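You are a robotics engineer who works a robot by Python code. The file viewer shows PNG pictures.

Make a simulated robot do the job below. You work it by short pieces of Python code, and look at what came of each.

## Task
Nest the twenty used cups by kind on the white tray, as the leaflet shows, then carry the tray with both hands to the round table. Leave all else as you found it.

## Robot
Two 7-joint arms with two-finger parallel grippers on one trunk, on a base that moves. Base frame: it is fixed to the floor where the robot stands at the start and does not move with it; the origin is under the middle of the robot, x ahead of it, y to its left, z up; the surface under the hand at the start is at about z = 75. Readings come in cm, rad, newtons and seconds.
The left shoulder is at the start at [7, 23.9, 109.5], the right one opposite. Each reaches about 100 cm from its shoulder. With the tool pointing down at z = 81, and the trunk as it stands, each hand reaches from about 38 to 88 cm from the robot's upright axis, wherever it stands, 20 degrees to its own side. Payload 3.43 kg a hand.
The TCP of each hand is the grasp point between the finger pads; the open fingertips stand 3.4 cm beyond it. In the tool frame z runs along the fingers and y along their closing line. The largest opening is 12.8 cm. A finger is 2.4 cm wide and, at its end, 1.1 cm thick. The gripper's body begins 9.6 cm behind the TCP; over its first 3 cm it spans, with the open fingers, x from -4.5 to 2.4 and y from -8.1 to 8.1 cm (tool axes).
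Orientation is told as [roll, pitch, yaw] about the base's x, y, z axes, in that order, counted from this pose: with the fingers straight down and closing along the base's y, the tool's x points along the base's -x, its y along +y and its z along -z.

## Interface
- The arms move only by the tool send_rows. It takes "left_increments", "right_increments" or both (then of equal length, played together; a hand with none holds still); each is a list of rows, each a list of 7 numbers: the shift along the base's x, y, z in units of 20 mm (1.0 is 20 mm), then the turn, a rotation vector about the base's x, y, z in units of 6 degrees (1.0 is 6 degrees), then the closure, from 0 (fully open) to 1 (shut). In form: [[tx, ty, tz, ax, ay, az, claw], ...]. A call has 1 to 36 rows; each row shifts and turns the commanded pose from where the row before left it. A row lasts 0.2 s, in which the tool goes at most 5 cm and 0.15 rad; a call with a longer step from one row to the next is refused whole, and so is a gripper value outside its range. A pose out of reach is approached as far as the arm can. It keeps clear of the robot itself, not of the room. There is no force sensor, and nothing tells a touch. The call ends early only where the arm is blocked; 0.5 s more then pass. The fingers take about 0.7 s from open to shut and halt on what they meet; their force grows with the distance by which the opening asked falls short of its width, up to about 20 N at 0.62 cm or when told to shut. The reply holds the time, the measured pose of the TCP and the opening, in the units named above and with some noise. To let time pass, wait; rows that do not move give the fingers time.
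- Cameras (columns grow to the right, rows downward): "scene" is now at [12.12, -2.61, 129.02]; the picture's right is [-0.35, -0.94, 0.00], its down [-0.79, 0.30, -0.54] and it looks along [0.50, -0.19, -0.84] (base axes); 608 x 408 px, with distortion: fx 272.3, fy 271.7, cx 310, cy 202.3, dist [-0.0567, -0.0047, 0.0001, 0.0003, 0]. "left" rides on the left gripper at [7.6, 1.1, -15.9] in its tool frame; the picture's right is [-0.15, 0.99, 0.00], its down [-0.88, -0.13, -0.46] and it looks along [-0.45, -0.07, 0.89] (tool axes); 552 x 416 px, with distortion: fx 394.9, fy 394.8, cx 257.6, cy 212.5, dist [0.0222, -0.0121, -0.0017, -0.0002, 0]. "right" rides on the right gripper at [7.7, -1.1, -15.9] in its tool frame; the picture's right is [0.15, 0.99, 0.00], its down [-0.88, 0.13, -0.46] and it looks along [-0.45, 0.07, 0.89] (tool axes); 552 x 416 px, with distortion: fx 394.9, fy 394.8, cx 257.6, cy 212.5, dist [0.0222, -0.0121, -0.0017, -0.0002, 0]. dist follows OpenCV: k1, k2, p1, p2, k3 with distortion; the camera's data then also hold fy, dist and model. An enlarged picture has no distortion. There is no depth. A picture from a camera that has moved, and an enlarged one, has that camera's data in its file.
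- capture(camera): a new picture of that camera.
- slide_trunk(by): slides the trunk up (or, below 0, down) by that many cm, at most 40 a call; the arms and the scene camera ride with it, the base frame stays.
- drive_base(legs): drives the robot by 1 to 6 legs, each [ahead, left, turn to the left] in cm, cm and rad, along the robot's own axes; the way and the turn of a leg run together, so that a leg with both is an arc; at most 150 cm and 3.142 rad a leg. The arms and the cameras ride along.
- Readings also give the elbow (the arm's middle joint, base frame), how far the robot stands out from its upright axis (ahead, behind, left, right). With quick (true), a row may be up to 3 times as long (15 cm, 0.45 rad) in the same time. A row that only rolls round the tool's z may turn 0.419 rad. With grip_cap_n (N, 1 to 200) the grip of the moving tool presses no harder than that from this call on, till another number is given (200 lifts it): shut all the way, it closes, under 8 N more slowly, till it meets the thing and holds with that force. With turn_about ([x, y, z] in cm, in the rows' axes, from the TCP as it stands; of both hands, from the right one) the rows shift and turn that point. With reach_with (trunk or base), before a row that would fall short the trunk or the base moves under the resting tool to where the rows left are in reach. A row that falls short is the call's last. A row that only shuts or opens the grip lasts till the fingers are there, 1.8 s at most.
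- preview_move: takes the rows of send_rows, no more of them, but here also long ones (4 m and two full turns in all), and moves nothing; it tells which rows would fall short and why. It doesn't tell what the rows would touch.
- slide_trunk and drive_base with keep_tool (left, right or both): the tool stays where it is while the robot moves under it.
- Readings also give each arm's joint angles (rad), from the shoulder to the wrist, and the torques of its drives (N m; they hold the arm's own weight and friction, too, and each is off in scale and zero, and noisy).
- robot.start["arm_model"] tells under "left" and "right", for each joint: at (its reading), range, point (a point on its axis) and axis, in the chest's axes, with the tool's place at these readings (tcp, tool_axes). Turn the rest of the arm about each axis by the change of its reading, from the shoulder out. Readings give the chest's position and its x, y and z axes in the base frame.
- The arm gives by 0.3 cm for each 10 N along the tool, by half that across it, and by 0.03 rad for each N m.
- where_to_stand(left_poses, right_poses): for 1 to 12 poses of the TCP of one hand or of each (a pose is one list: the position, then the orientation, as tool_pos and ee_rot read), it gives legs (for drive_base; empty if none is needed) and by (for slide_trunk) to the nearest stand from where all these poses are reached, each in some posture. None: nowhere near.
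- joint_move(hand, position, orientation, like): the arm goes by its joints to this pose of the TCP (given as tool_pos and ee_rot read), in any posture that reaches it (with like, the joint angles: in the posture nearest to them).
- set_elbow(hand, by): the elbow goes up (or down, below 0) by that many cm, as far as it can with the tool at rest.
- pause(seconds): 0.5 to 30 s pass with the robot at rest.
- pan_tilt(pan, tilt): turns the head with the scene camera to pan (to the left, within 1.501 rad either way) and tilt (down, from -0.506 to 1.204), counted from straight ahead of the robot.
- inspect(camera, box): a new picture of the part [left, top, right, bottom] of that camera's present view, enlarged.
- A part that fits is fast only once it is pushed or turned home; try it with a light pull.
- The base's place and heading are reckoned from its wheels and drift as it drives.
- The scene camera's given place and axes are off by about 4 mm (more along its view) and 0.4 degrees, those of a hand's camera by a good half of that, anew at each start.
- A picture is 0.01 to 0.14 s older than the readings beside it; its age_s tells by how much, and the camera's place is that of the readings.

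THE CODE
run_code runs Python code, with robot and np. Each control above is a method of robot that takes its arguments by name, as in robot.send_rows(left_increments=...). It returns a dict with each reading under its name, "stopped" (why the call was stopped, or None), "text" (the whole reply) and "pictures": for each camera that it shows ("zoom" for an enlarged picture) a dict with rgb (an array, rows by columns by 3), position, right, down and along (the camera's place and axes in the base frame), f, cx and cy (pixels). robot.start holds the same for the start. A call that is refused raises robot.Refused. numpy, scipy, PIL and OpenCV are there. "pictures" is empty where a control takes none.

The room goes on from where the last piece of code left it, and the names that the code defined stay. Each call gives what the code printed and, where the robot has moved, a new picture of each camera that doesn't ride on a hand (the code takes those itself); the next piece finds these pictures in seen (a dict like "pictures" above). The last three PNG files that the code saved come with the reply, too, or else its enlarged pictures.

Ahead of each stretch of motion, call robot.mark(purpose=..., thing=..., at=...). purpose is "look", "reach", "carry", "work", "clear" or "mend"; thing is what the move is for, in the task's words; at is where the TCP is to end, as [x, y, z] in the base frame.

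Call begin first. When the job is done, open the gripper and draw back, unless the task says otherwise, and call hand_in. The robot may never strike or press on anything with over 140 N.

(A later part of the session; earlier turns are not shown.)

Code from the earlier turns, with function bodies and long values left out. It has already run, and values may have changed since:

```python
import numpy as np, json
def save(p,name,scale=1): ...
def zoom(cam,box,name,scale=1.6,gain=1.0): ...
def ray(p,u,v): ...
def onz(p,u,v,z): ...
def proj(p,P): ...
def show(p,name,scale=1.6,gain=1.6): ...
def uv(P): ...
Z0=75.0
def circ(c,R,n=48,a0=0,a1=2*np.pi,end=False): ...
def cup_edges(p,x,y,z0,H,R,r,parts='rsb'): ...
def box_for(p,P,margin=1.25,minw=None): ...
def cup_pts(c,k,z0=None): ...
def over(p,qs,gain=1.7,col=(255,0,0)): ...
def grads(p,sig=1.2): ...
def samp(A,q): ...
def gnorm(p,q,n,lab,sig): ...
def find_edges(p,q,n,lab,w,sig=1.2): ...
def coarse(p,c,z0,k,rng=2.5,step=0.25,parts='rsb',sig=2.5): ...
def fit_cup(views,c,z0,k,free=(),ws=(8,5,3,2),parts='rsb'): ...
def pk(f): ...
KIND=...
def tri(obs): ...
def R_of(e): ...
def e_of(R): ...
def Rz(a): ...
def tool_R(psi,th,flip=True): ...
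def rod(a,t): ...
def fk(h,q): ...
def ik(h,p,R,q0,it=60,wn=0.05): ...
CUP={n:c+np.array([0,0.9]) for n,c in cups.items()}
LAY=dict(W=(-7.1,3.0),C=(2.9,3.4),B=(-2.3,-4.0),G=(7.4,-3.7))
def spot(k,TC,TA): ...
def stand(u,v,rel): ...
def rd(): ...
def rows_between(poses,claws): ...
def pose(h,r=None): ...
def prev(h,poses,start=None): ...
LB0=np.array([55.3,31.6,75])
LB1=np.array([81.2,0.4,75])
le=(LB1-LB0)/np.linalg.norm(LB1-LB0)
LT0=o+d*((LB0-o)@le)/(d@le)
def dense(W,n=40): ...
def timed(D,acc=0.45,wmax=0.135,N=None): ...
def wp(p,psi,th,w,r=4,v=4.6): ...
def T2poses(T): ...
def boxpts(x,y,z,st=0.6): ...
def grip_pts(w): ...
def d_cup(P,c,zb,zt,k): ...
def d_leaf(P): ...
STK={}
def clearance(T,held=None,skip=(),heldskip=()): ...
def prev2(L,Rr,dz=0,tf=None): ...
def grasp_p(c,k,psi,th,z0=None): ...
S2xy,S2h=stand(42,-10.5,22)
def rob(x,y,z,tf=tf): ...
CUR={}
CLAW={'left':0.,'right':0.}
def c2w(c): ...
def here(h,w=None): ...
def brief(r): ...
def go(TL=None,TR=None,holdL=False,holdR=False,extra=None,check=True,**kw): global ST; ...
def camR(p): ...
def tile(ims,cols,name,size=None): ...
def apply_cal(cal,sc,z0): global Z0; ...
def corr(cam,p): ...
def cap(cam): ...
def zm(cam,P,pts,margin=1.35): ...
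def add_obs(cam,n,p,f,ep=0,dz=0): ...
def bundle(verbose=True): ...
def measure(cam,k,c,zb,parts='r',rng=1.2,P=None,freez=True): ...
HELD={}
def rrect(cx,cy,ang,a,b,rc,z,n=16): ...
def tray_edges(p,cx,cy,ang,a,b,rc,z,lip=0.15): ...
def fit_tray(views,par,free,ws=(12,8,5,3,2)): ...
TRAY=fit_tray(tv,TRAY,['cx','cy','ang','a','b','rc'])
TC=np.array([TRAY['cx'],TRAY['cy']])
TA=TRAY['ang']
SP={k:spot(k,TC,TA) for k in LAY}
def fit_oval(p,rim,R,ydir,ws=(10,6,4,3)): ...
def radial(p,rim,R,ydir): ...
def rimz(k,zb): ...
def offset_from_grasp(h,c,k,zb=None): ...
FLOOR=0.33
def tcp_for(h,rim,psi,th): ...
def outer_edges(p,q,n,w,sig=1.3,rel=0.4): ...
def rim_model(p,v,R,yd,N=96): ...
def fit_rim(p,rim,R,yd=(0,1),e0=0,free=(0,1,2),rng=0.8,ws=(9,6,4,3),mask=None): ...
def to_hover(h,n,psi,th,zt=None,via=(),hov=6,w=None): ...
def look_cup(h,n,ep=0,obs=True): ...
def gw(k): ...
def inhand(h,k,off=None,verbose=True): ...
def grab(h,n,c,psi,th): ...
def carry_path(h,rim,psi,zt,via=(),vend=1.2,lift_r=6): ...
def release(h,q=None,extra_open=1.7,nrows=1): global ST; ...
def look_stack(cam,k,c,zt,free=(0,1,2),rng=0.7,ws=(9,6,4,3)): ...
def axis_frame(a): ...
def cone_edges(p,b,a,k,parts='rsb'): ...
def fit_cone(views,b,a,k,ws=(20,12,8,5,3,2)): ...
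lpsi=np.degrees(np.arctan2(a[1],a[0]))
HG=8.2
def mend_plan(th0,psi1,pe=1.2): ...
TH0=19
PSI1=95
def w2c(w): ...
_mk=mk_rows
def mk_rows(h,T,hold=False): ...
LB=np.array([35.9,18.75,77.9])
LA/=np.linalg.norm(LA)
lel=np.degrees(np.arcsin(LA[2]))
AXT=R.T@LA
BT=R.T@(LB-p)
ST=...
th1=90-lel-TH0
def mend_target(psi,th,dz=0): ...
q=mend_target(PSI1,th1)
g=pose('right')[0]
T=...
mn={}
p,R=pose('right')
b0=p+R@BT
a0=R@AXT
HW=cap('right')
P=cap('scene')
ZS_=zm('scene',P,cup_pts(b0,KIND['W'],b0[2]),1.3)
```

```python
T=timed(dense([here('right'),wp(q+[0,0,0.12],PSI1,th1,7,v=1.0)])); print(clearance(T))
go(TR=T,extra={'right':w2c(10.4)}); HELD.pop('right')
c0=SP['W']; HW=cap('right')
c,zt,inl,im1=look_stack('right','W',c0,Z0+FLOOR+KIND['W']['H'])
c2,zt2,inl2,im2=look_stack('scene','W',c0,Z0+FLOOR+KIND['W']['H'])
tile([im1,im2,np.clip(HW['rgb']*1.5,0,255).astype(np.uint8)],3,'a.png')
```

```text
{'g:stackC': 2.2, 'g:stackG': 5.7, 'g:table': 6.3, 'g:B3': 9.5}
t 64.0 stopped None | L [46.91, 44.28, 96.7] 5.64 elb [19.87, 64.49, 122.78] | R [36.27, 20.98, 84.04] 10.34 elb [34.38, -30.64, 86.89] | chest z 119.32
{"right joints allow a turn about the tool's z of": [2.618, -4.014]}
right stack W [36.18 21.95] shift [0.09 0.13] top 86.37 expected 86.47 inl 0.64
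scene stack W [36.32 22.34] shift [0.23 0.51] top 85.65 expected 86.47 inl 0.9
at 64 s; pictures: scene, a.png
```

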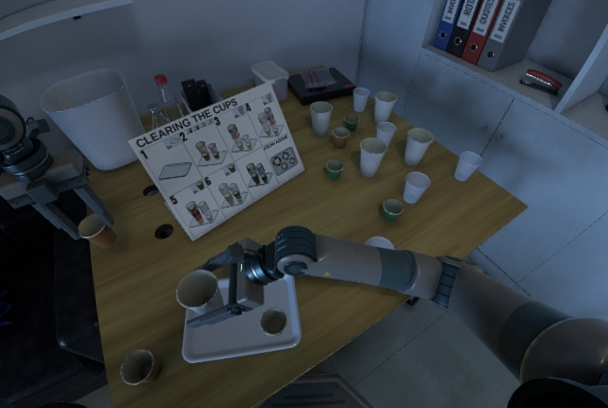

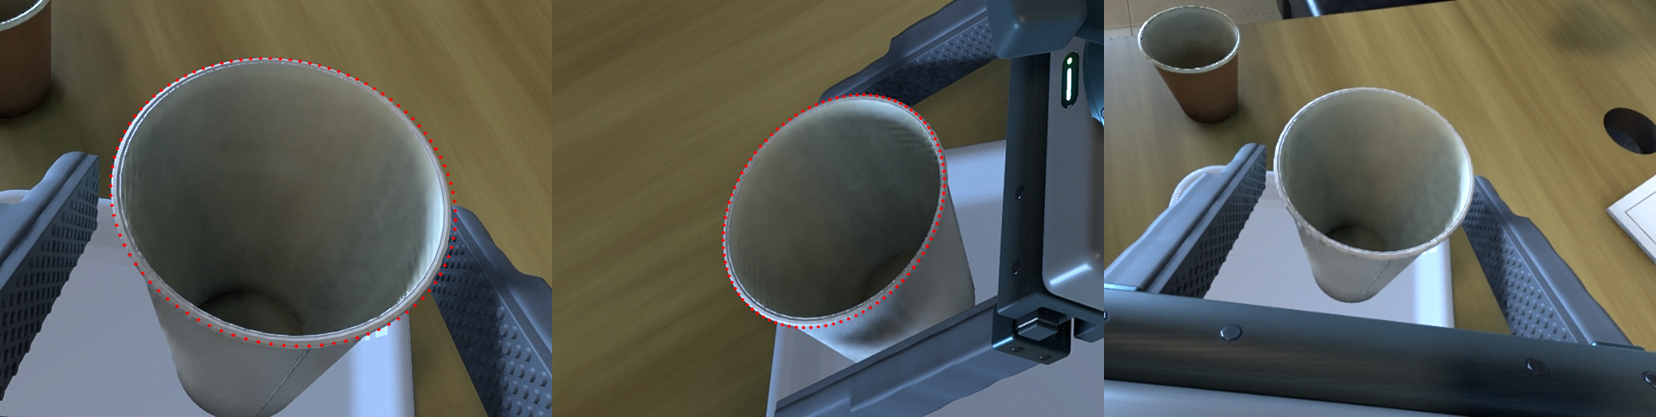

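```python
STK['W']=dict(c=np.array([36.15,21.9]),zb=Z0+FLOOR,zt=Z0+FLOOR+KIND['W']['H'],n=1)
p0=pose('right')[0]
T=timed(dense([here('right'),wp(p0+[0.2,-2.5,10],PSI1,th1-6,10.4,r=5),wp([46,-8,101],45,20,11,r=15),wp([55,-38,100],-10,10,11.1)]))
print(len(T),clearance(T)); assert min(clearance(T).values())>0.5
robot.mark(purpose='clear',thing='first white cup',at=[55,-38,100])
go(TR=T)
ims=[]
for k in 'WCG':
    c,zt,inl,im=look_stack('scene',k,STK[k]['c'],STK[k]['zt']); ims.append(im)
P=cap('scene'); p=zm('scene',P,cup_pts(CUP['C1'],KIND['C'])); c,_=coarse(p,CUP['C1'],Z0,KIND['C'],1.5,.15); f=fit_cup([p],c,Z0,KIND['C']); print('C1 shift',f['x']-CUP['C1'][0],f['y']-CUP['C1'][1],f['inl'])
tile(ims,3,'a.png')
```

```text
20 {'g:stackW': 0.9, 'g:stackC': 2.1, 'g:stackG': 5.5, 'g:table': 6.2}
t 69.1 stopped None | L [46.88, 44.11, 96.88] 5.64 elb [19.99, 64.74, 122.82] | R [54.98, -38.07, 100.06] 11.04 elb [28.51, -60.99, 114.1] | chest z 119.38
{"right joints allow a turn about the tool's z of": [1.92, -4.014]}
scene stack W [35.93 21.91] shift [-0.22  0.01] top 86.57 expected 86.47 inl 0.82
scene stack C [37.87 12.03] shift [0.02 0.18] top 83.54 expected 83.5 inl 0.84
scene stack G [30.83  6.81] shift [-0.13  0.11] top 80.28 expected 80.08 inl 0.95
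C1 shift -0.0011910119952176501 -0.024145465019191903 0.9833333333333333
at 69 s; pictures: scene, a.png
```

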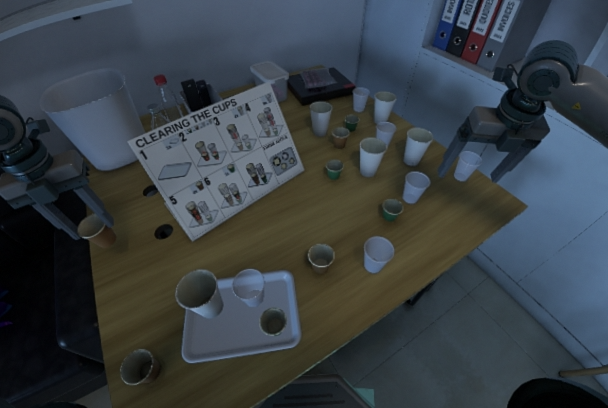

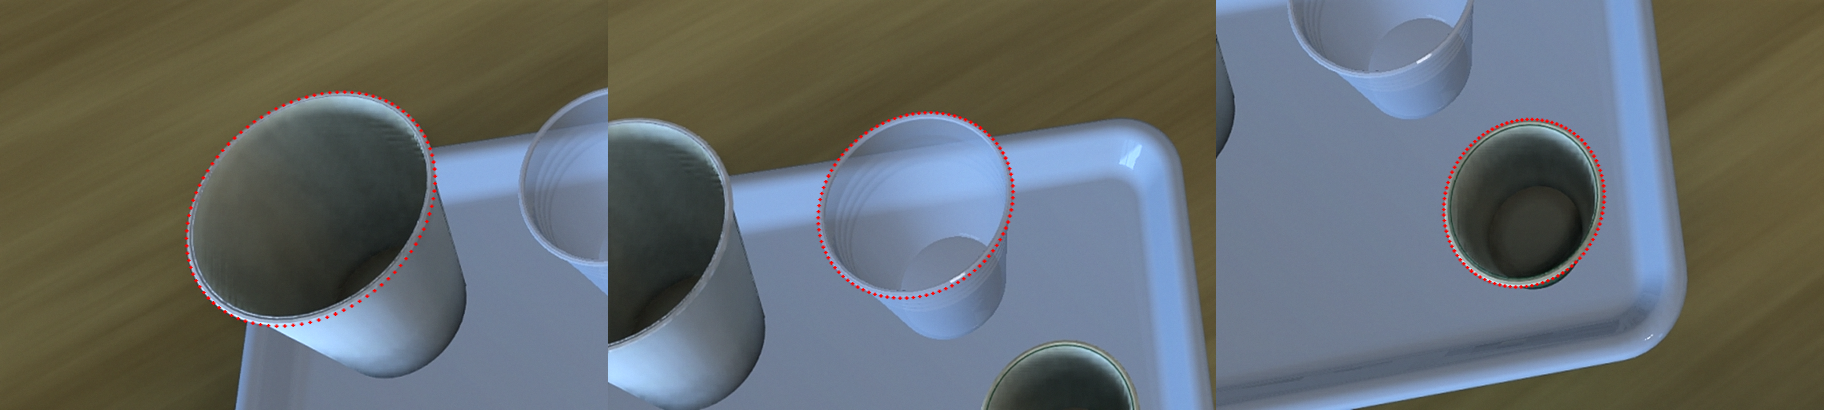

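```python
STK['W']['c']=np.array([35.95,21.9]); STK['C']['c']=np.array([37.87,11.95]); STK['G']['c']=np.array([30.88,6.75])
def arc_leg(xy,hd,frm=None):
    x0,y0,h0=frm or ST['robot x, y, heading']; th=hd-h0; d=Rz(-h0-th/2)[:2,:2]@(np.array(xy)-[x0,y0]); d*=(th/2)/np.sin(th/2) if abs(th)>1e-4 else 1
    return [round(float(d[0]),2),round(float(d[1]),2),round(float(th),4)]
leg=arc_leg(S2xy,S2h); print(leg)
robot.mark(purpose='carry',thing='first brown cup, and stand for the far cups',at=[6.5,22.9,96.8])
h0=ST['robot x, y, heading'][2]
ST=robot.drive_base(legs=[leg]); print(ST['text'])
for h in CUR: CUR[h][0]+=np.degrees(ST['robot x, y, heading'][2]-h0)
S6=cap('scene'); show(S6,'a.png',2,1.6)
```

```text
[-7.59, -44.29, 0.8963]
time_s: 72.0
left_tool_pos: [8.9, 22.45, 96.7]
left_ee_rot: [0.006, -0.002, -1.846]
left_width: 5.64
left_joint angles: [1.909, 1.33, -1.934, 2.101, -1.52, 1.494, 1.19]
left_joint torques: [15.93, -7.26, 9.7, -0.6, 0.07, -0.11, 0.06]
left_elbow: [-24.48, 15.0, 122.76]
right_tool_pos: [76.36, -24.97, 99.98]
right_ee_rot: [-0.003, 0.172, -2.454]
right_width: 11.04
right_joint angles: [1.248, 1.107, -1.037, 2.056, -1.742, 1.761, 1.045]
right_joint torques: [14.49, 10.3, 9.94, 0.9, -0.22, 0.22, -0.18]
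right_elbow: [76.22, -60.39, 114.25]
trunk travel left (down, up): [-67.5, 26.5]
robot x, y, heading: [11.74, -41.9, 0.861]
stands out: [61.8, 29.9, 72.8, 69.1]
chest position: [11.86, -41.45, 119.46]
chest axes: [[0.6519, 0.7583, -0.0033], [-0.7583, 0.6519, -0.0014], [0.0011, 0.0034, 1.0]]
head pan, tilt: [-0.049, 0.867]
at 72 s; pictures: scene, a.png
```

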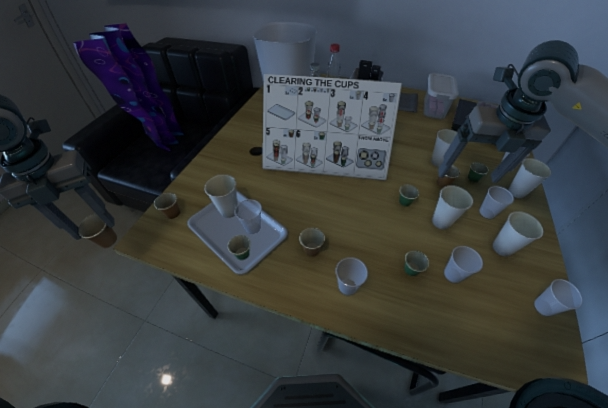

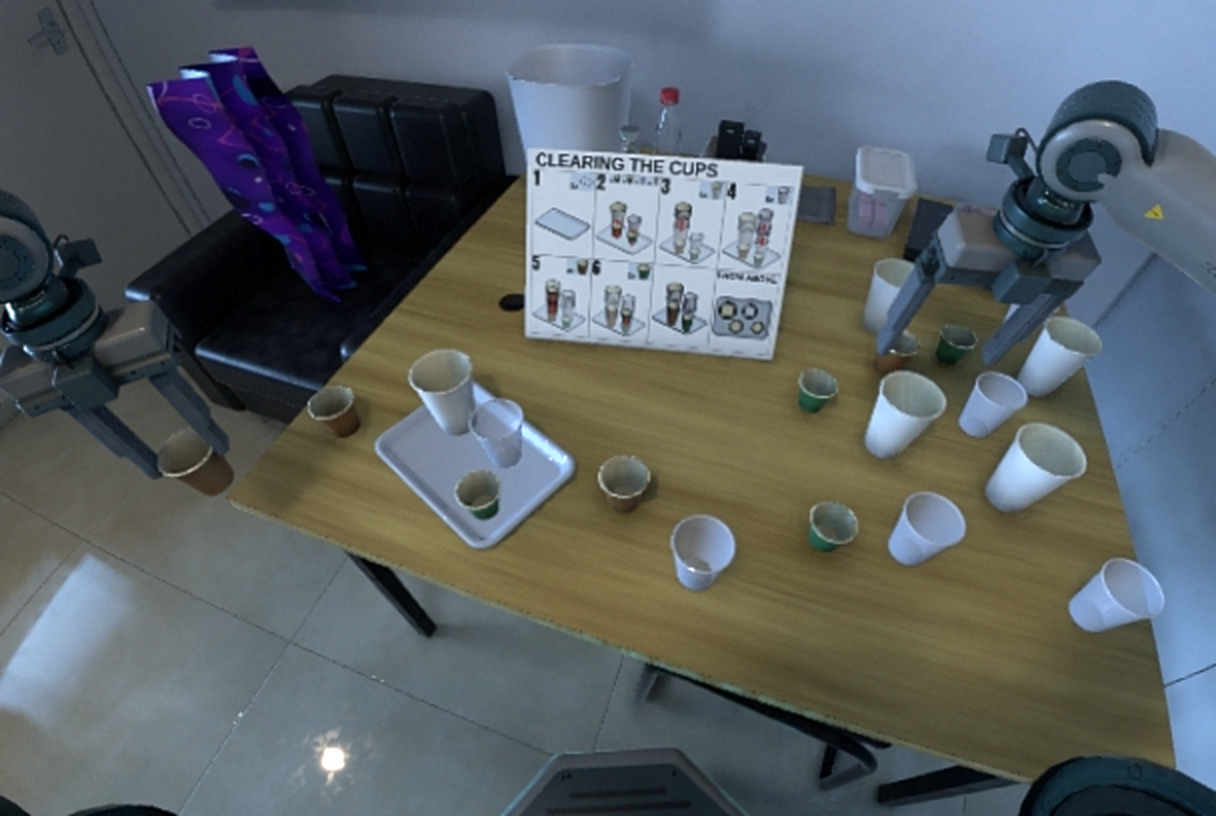

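```python
zoom('scene',[240,15,480,150],'a.png',gain=1.9,scale=2)
zoom('scene',[20,10,270,215],'b.png',gain=2.6,scale=2)
tile([np.clip(cap(c)['rgb']*1.6,0,255).astype(np.uint8) for c in ('left','right')],2,'c.png',(828,624))
```

```text
at 72 s; pictures: a.png, b.png, c.png
```

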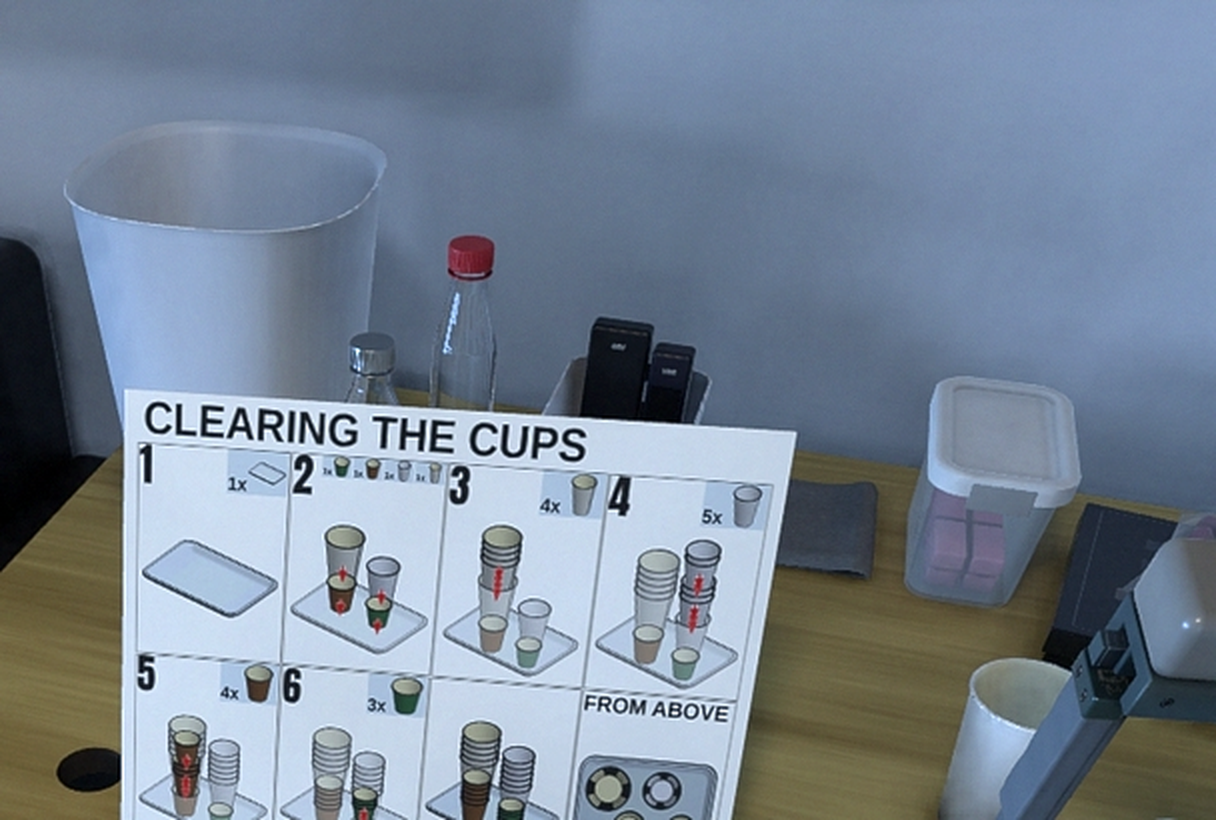

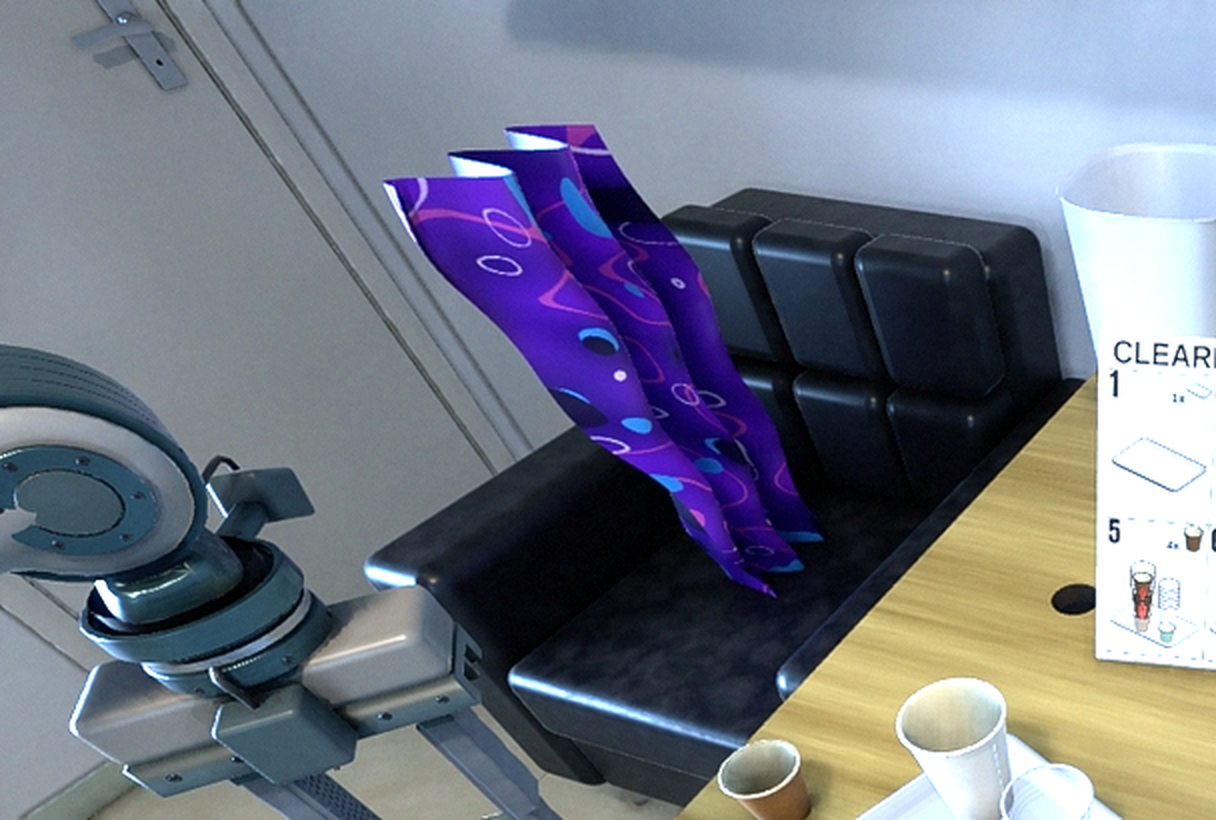

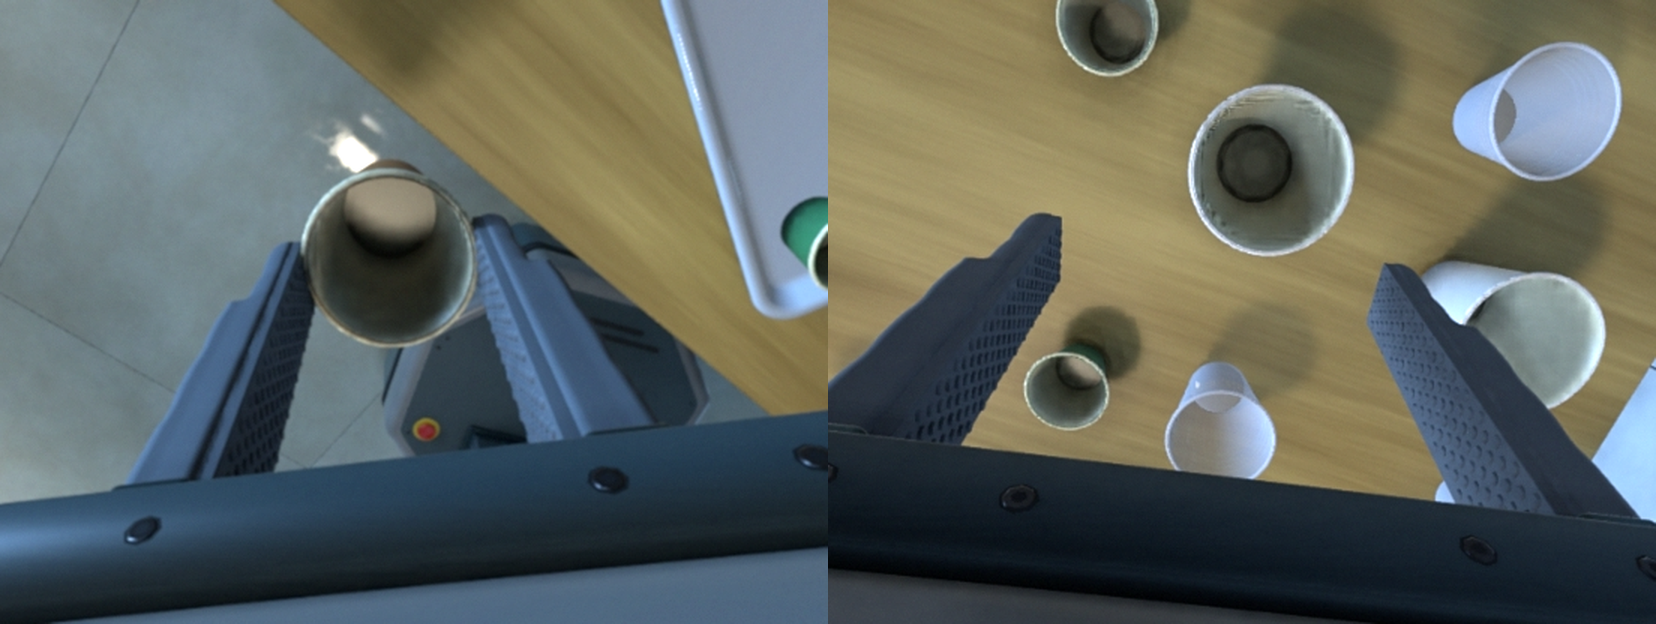

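```python
P=cap('scene'); NEW={}; ims=[]
allc={**{n:(c,Z0) for n,c in CUP.items()},**{k+'0':(s['c'],s['zb']) for k,s in STK.items()}}
FS={}
for n,(c,zb) in allc.items():
    k=KIND[n[0]]; p=zm('scene',P,cup_pts(c,k,zb),1.7)
    c1,sc=coarse(p,c,zb,k,rng=3,step=.2); f=fit_cup([p],c1,zb,k,ws=(6,4,3,2,2)); NEW[n]=(np.array([f['x'],f['y']]),f['inl']); FS[n]=(p,f)
    print(n,NEW[n][0]-c,round(f['inl'],2),end=' | '); ims.append(over(p,cup_edges(p,**pk(f))[0]))
tile(ims,5,'a.png',(330,222))
good=[n for n in NEW if NEW[n][1]>0.8]
A=np.array([allc[n][0] for n in good]); B=np.array([NEW[n][0] for n in good])
def rigid(A,B):
    a,b=A.mean(0),B.mean(0); Hh=(A-a).T@(B-b); th=np.arctan2(Hh[0,1]-Hh[1,0],Hh[0,0]+Hh[1,1]); R=Rz(th)[:2,:2]; return R,b-R@a,th
Rr,tr,th=rigid(A,B); print('\n',np.degrees(th),tr,{n:(B[i]-Rr@A[i]-tr).round(2).tolist() for i,n in enumerate(good)})
```

```text
W2 [ 0.52 -1.48] 0.93 | W3 [ 0.14 -1.63] 0.93 | W4 [ 0.89 -2.07] 0.6 | W5 [ 0.36 -2.28] 0.83 | C1 [ 0.52 -0.51] 0.91 | C3 [ 0.16 -1.07] 0.93 | C4 [-0.29 -1.32] 0.91 | C5 [ 0.3  -1.76] 0.97 | C6 [ 0.59 -2.45] 0.33 | B1 [ 0.9  -0.64] 0.86 | B3 [ 1.8  -0.14] 0.93 | B4 [ 0.73 -1.82] 0.46 | G1 [ 0.33 -0.93] 0.96 | G2 [ 0.77 -1.46] 0.96 | G4 [ 0.61 -2.13] 0.96 | G0 [ 1.17 -0.2 ] 0.82 | C0 [ 1.31 -0.28] 0.85 | W0 [ 1.56 -0.38] 0.93 | 
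 -1.399021886511116 [1.06 0.51] {'W2': [0.04, -0.03], 'W3': [0.08, -0.07], 'W5': [0.16, -0.1], 'C1': [-0.09, 0.08], 'C3': [-0.04, 0.06], 'C4': [0.01, 0.03], 'C5': [0.02, 0.03], 'B1': [-0.04, -0.03], 'B3': [-0.07, -0.09], 'G1': [-0.08, 0.04], 'G2': [0.0, -0.05], 'G4': [0.09, -0.07], 'G0': [-0.05, 0.05], 'C0': [-0.03, 0.14], 'W0': [-0.03, -0.0]}
at 72 s; pictures: a.png
```

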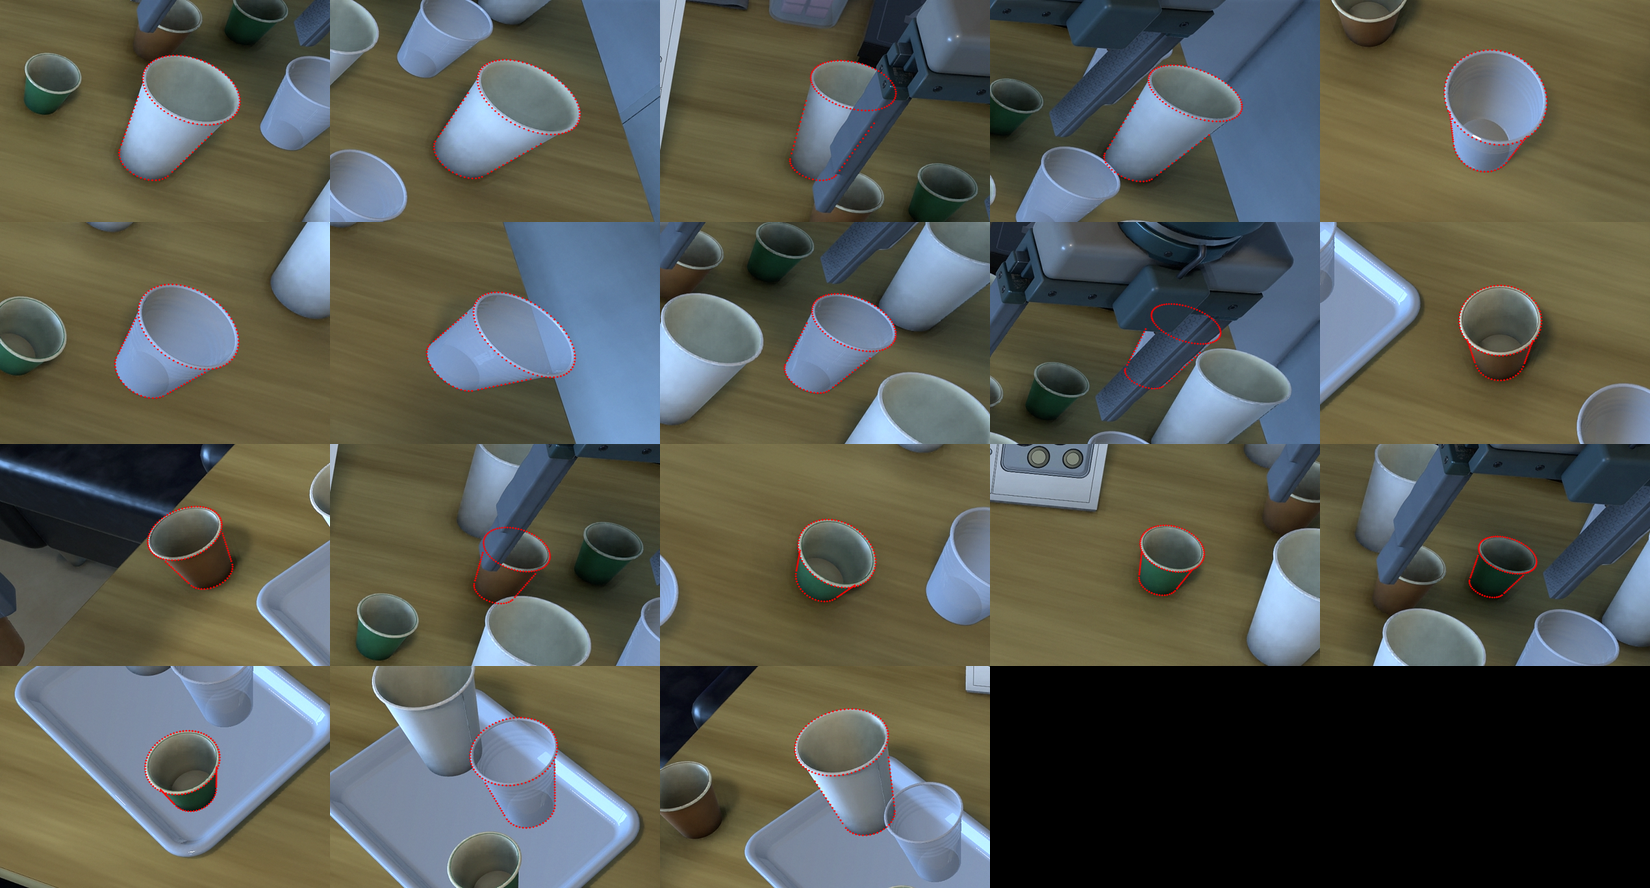

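```python
def move_world(Rr,tr,th):
    global LB0,LB1,LT0,le,TC,TA,SP,WR,Wt
    f=lambda c:Rr@np.array(c[:2])+tr
    for n in CUP: CUP[n]=f(CUP[n])
    for s in STK.values(): s['c']=f(s['c'])
    LB0,LB1,LT0=[np.r_[f(x),x[2]] for x in (LB0,LB1,LT0)]; le=(LB1-LB0)/np.linalg.norm(LB1-LB0)
    TC=f(TC); TA+=th; TRAY.update(cx=float(TC[0]),cy=float(TC[1]),ang=float(TA)); SP={k:spot(k,TC,TA) for k in LAY}
    WR=Rr@WR; Wt=Rr@Wt+tr
WR=np.eye(2); Wt=np.zeros(2)   # start frame -> present odometry frame
move_world(Rr,tr,th)
for n in good:
    if n in CUP: CUP[n]=(CUP[n]+NEW[n][0])/2
    else: STK[n[0]]['c']=(STK[n[0]]['c']+NEW[n][0])/2
print(SP,{k:s['c'] for k,s in STK.items()})
o,f=inhand('left','B',HELD['left'][1])
for psi in (-15,-5,5,15,25):
    q=tcp_for('left',[*SP['B'],rimz('B',Z0+FLOOR)],psi,0); print(psi,clearance(np.array([[*(q+[0,0,d]),psi,0,8.1] for d in (8,6,4,2,0)])))
q=tcp_for('left',[*SP['B'],rimz('B',Z0+FLOOR)],5,0)
T=timed(dense([here('left'),wp([*(q[:2]+[-1,-0.3]),96],5,0,6,r=6),wp(q+[0,0,6],5,0,6,r=2,v=3.5),wp(q+[0,0,1.5],5,0,6,v=1.8)]))
cl=clearance(T,HELD['left']); print(len(T),cl)
assert min(cl.values())>0.8
robot.mark(purpose='carry',thing='first brown cup',at=list(q))
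go(TL=T)
o,f=inhand('left','B',HELD['left'][1]); tile([f['im'],np.clip(cap('left')['rgb']*1.5,0,255).astype(np.uint8)],2,'a.png')
```

```text
{'W': array([37.68, 21.44]), 'C': array([38.98, 11.52]), 'B': array([31.14, 16.03]), 'G': array([32.31,  6.4 ])} {'G': array([32.07,  6.52]), 'C': array([39.2, 11.6]), 'W': array([37.53, 21.52])}
left in hand free [ 0.17 -0.12  2.82] at given z [ 0.33 -0.1   2.43] expected [0.09 0.   2.43] inl 0.7 width 5.64
-15 {'g:stackW': -0.4, 'g:stackG': 1.5, 'g:stackC': 4.5, 'g:table': 5.3}
-5 {'g:stackW': 0.5, 'g:stackG': 1.4, 'g:stackC': 3.8, 'g:table': 5.3}
5 {'g:stackW': 1.5, 'g:stackG': 1.5, 'g:stackC': 3.0, 'g:table': 5.3}
15 {'g:stackG': 1.4, 'g:stackC': 2.0, 'g:stackW': 2.3, 'g:table': 5.3}
25 {'g:stackC': 1.0, 'g:stackG': 1.4, 'g:stackW': 3.0, 'g:table': 5.3}
15 {'cup:stackW': 1.0, 'g:stackW': 1.5, 'cup:stackC': 2.4, 'g:stackG': 2.8}
t 75.9 stopped None | L [31.01, 15.96, 85.26] 5.64 elb [-0.86, 22.14, 120.11] | R [76.47, -25.3, 100.03] 11.04 elb [76.46, -60.86, 113.94] | chest z 119.45
{"left joints allow a turn about the tool's z of": [3.316, -2.618]}
left in hand free [-0.02 -0.18  2.84] at given z [ 0.15 -0.16  2.43] expected [0.09 0.   2.43] inl 0.67 width 5.64
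at 76 s; pictures: scene, a.png
```

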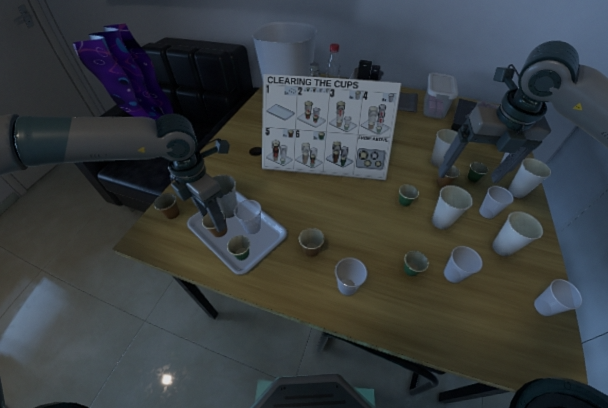

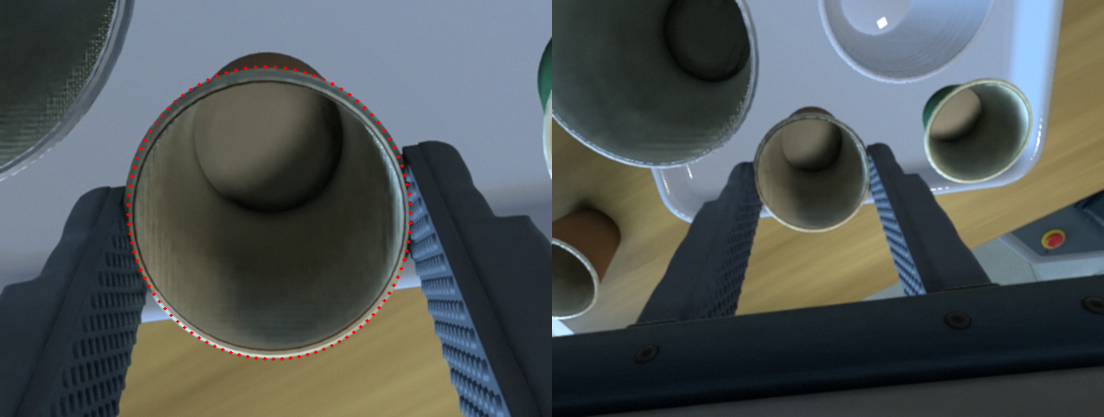

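```python
q2=q+[-0.25,-0.15,0.15]
release('left',q2,nrows=3,extra_open=1.5)
c,zt,inl,im1=look_stack('left','B',pose('left')[0][:2],Z0+FLOOR+KIND['B']['H'])
STK['B']=dict(c=c,zb=Z0+FLOOR,zt=Z0+FLOOR+KIND['B']['H'],n=1)
p0=pose('left')[0]
TL=timed(dense([here('left'),wp([*p0[:2],94],5,0,7.9,r=3.5),wp([9,32,97],60,0,9)]))
hv=grasp_p(CUP['W2'],'W',38,10)+[0,0,5]
TR=timed(dense([here('right'),wp(hv,38,10,11.04)]))
print(len(TL),clearance(TL),clearance(TR)); assert min(clearance(TL).values())>0.5
robot.mark(purpose='reach',thing='second white cup',at=list(hv-[0,0,5]))
go(TL,TR)
c,inl,im=look_cup('right','W2',ep=1); 
c2,zt,inl2,im2=look_stack('scene','B',STK['B']['c'],STK['B']['zt'])
tile([im1,im2,im],3,'a.png')
```

```text
t 77.1 stopped None | L [30.93, 15.86, 83.66] 8.0 elb [-0.74, 22.04, 119.09] | R [76.47, -25.29, 100.03] 11.04 elb [76.46, -60.86, 113.94] | chest z 119.45
{"left joints allow a turn about the tool's z of": [3.316, -2.618]}
left stack B [31.13 15.98] shift [0.2  0.12] top 80.9 expected 81.28 inl 0.54
13 {'g:stackB': 0.6, 'g:stackG': 1.4, 'g:stackW': 1.6, 'g:stackC': 3.1} {'g:W2': 3.7, 'g:W3': 7.7, 'g:C5': 9.1, 'g:G2': 10.8}
t 80.8 stopped None | L [8.92, 32.21, 96.98] 8.91 elb [-21.56, 16.7, 123.44] | R [80.41, -24.81, 93.21] 11.04 elb [75.83, -61.05, 111.63] | chest z 119.41
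{"left joints allow a turn about the tool's z of": [3.665, -2.269], "right joints allow a turn about the tool's z of": [2.094, -4.014]}
W2 free z [-0.08 -0.02] -0.03 1.0 fixed z [-0.08 -0.02] 1.0
scene stack B [31.29 15.89] shift [ 0.16 -0.1 ] top 80.95 expected 81.28 inl 0.94
at 81 s; pictures: scene, a.png
```

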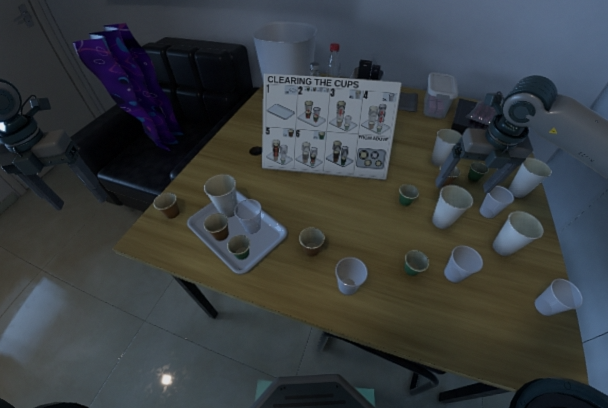

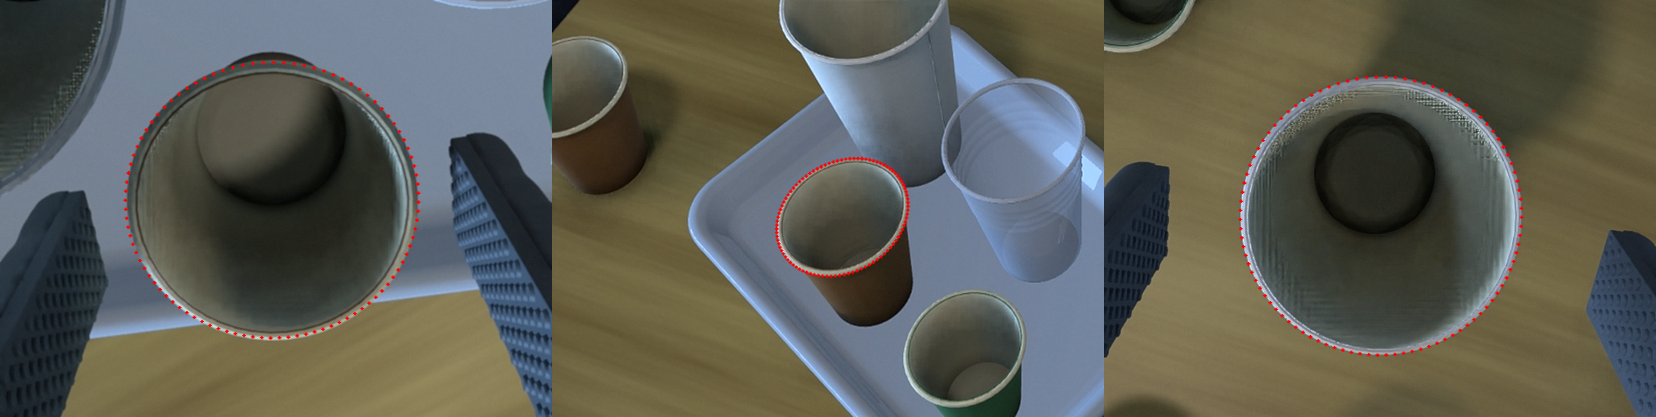

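```python
STK['B']['c']=np.array([31.1,15.9])
SQ=dict(W=1.65,C=1.4,B=1.3,G=1.2); DGK=dict(W=1.6,C=1.9,B=2.0,G=2.1)
def grasp_p(c,k,psi,th,z0=None):
    z0=Z0 if z0 is None else z0
    return np.array([c[0],c[1],z0+KIND[k]['H']-0.11])-tool_R(psi,th)[:,2]*DGK[k]
def grab(h,n,c,psi,th,capn=3,wait=3):
    global ST
    k=n[0]; CUP[n]=np.array(c); p=grasp_p(c,k,psi,th); w0=c2w(CLAW[h]); w=2*KIND[k]['R']+1.2
    T=timed(dense([here(h),wp(p+[0,0,3],psi,th,w0,r=2,v=2.5),wp(p,psi,th,w,v=1.8)]))
    cl=clearance(T,skip=(n,)); assert min(cl.values())>0.5,cl
    rows=mk_rows(h,T); cw=w2c(gw(k)); rows+=[[0,0,0,0,0,0,cw]]*(1+wait)
    t=robot.preview_move(**{h+'_increments':rows})['text']; assert 'every row' in t,t
    ST=robot.send_rows(**{h+'_increments':rows},grip_cap_n=capn); CLAW[h]=cw; CUR[h]=[psi,th]; brief(ST); assert not ST['stopped']
    HELD[h]=(k,offset_from_grasp(h,c,k)); del CUP[n]
    o,f=inhand(h,k,HELD[h][1]); return f
f=grab('right','W2',c,38,10); tile([f['im'],np.clip(cap('right')['rgb']*1.6,0,255).astype(np.uint8)],2,'a.png')
```

```text
t 84.5 stopped None | L [8.95, 32.18, 96.97] 8.91 elb [-21.69, 16.78, 123.24] | R [80.48, -24.67, 87.59] 7.69 elb [75.56, -61.21, 109.73] | chest z 119.41
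{"right joints allow a turn about the tool's z of": [2.094, -4.014]}
right in hand free [-0.1  -0.04  1.81] at given z [-0.01 -0.06  1.59] expected [-0.06  0.    1.58] inl 1.0 width 7.69
at 85 s; pictures: scene, a.png
```

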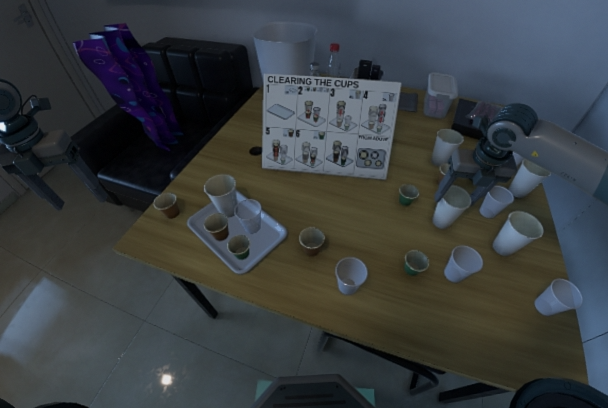

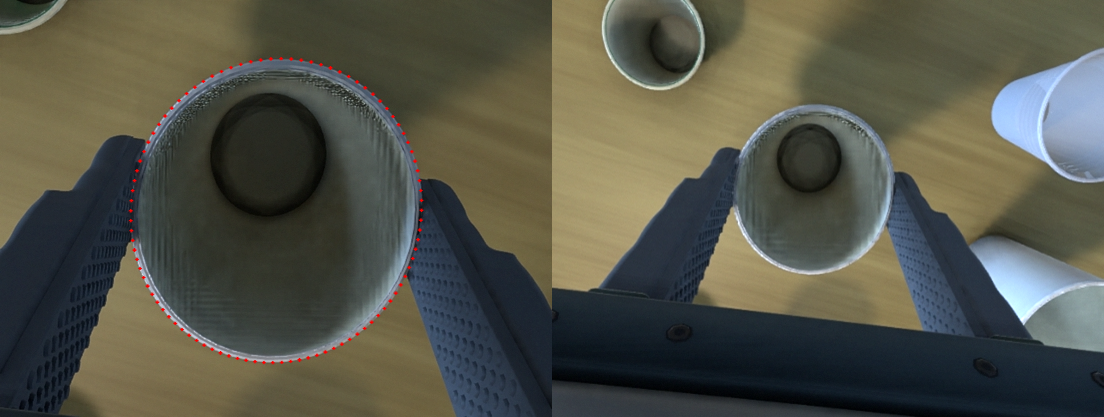

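```python
def to_stack(h,psi,zt=None,depth=-1.5,via=(),lift_r=6,vlift=3.2,acc=0.4):
    k=HELD[h][0]; s=STK[k]; th=CUR[h][1]; w=c2w(CLAW[h]); H=KIND[k]['H']; p0=pose(h)[0]
    rim=np.array([*s['c'],s['zt']-depth+H-0.11]); q=tcp_for(h,rim,psi,th)
    dz=q[2]-(s['zt']-depth); z=max(zt or 0,s['zt']+3.5)+dz
    W=[here(h),wp([*p0[:2],p0[2]+3],*CUR[h],w,r=1,v=2),wp([*p0[:2],z],*CUR[h],w,r=lift_r,v=vlift+1)]+[wp([*v[:2],z],v[2],th,w,r=15) for v in via]+[wp([*q[:2],z],psi,th,w,r=2.5),wp(q,psi,th,w,v=2)]
    return timed(dense(W),acc=acc),q
T,q=to_stack('right',75); cl=clearance(T,HELD['right']); print(len(T),cl); assert min(cl.values())>1
robot.mark(purpose='carry',thing='second white cup',at=list(q-[0,0,10]))
go(TR=T)
o,f=inhand('right','W',HELD['right'][1])
def held_model(h):
    p,R=pose(h); k=HELD[h][0]; rim=p+R@HELD[h][1]; return rim-[0,0,KIND[k]['H']-0.11]
def view_nest(h):
    k=HELD[h][0]; b0=held_model(h); s=STK[k]; P=cap('scene')
    Z=zm('scene',P,np.vstack([cup_pts(b0,KIND[k],b0[2]),cup_pts(s['c'],KIND[k],s['zb'])]),1.1)
    return Z,over(Z,np.vstack([cone_edges(Z,b0,np.array([0,0,1.]),KIND[k],'sb')[0],proj(Z,circ([*s['c'],s['zt']-0.11],KIND[k]['R'],40))]),1.5)
Z,im=view_nest('right'); tile([f['im'],im],2,'a.png',(828,624))
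```

```text
23 {'cup:stackW': 1.4, 'cup:G2': 5.8, 'cup:stackC': 5.8, 'g:G2': 6.1}
t 89.9 stopped None | L [8.87, 32.22, 96.98] 8.91 elb [-21.87, 17.02, 123.34] | R [37.56, 21.44, 100.66] 7.55 elb [51.85, -12.85, 119.59] | chest z 119.35
{"right joints allow a turn about the tool's z of": [2.269, -3.84]}
right in hand free [0.08 0.33 1.81] at given z [0.16 0.32 1.61] expected [-0.06  0.    1.58] inl 0.48 width 7.55
at 90 s; pictures: scene, a.png
```

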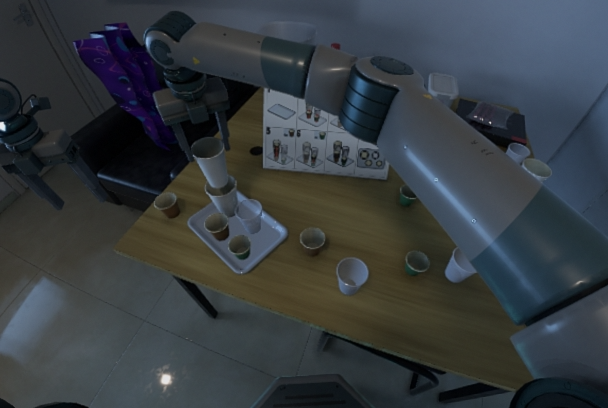

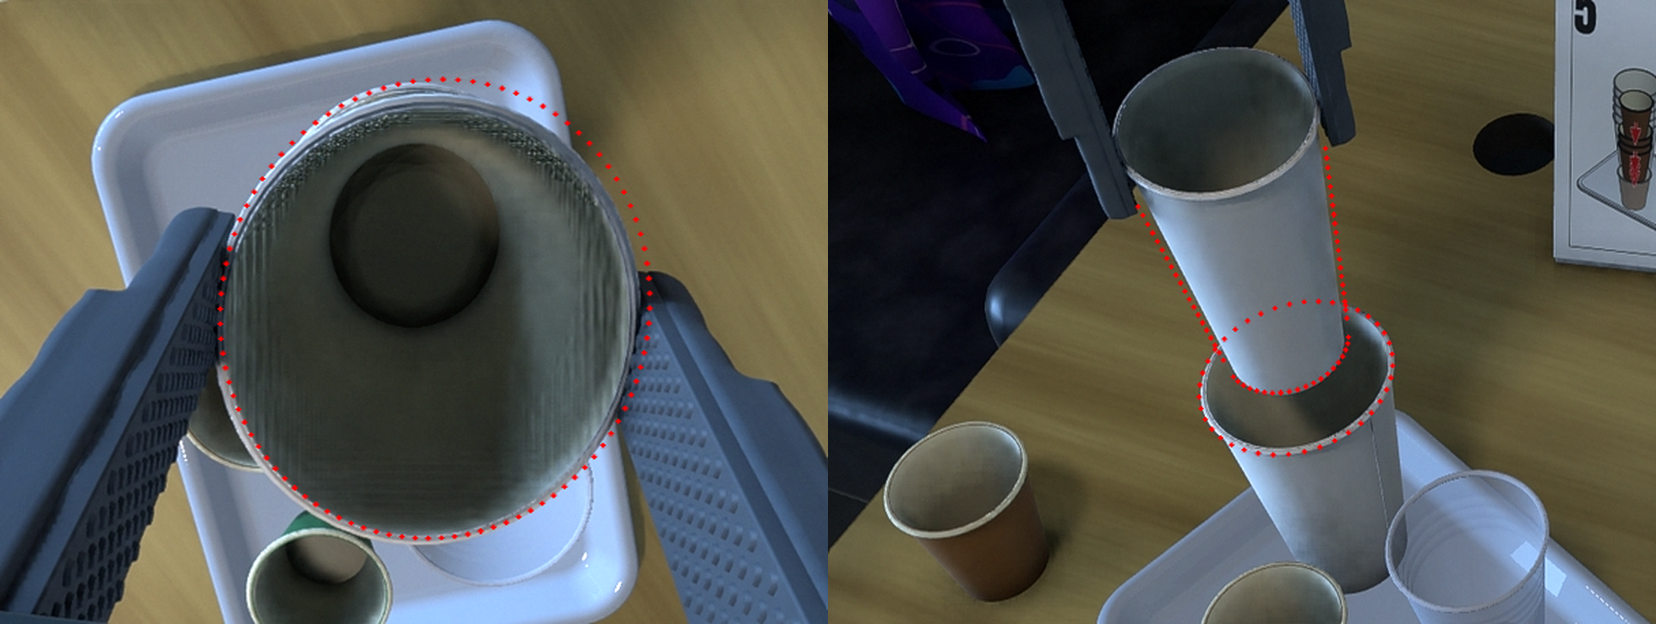

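```python
def insert(h,gap=0.35,extra_open=1.3):
    global ST
    k=HELD[h][0]; s=STK[k]; psi,th=CUR[h]; R=tool_R(psi,th); low=3.4*np.cos(np.radians(th))+1.2*abs(np.sin(np.radians(th)))
    q=np.array([*s['c'],0])-R@HELD[h][1]; q[2]=s['zt']+gap+low; p0=pose(h)[0]; w=c2w(CLAW[h])
    W=[here(h)]
    if p0[2]-q[2]>5: W+=[wp([*q[:2],p0[2]-2.5],psi,th,w,r=1.5,v=3),wp(q+[0,0,2],psi,th,w,r=1,v=3)]
    T=timed(dense(W+[wp(q,psi,th,w,v=1.2)]))
    cl=clearance(T,HELD[h],skip=('stack'+k,)); assert min(cl.values())>0.4,cl
    rows=mk_rows(h,T); cw=w2c(2*KIND[k]['R']+extra_open); rows+=[[0,0,0,0,0,0,CLAW[h]],[0,0,0,0,0,0,cw],[0,0,0,0,0,0,cw]]
    t=robot.preview_move(**{h+'_increments':rows})['text']; assert 'every row' in t,t
    ST=robot.send_rows(**{h+'_increments':rows}); CLAW[h]=cw; brief(ST); assert not ST['stopped']
    print('  err',pose(h)[0]-q,'held rim was',round((q+R@HELD[h][1])[2]+0.11-s['zt'],2),'above'); HELD.pop(h)
def view_stack(k,tall=4):
    s=STK[k]; P=cap('scene'); return zm('scene',P,np.vstack([cup_pts(s['c'],KIND[k],s['zb']),circ([*s['c'],s['zt']+tall],KIND[k]['R'])]),1.1)
insert('right')
c,zt,inl,im1=look_stack('right','W',STK['W']['c'],STK['W']['zt']+1.3)
Z=view_stack('W'); tile([im1,np.clip(Z['rgb']*1.6,0,255).astype(np.uint8)],2,'a.png',(828,624))
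```

```text
t 91.8 stopped None | L [8.87, 32.22, 96.98] 8.91 elb [-21.87, 17.02, 123.34] | R [37.42, 21.22, 90.37] 9.72 elb [51.82, -13.32, 113.85] | chest z 119.35
{"right joints allow a turn about the tool's z of": [2.269, -3.84]}
  err [-0.05 -0.1  -0.  ] held rim was 2.45 above
right stack W [37.7  21.52] shift [ 0.18 -0.  ] top 87.82 expected 87.77 inl 0.67
at 92 s; pictures: scene, a.png
```

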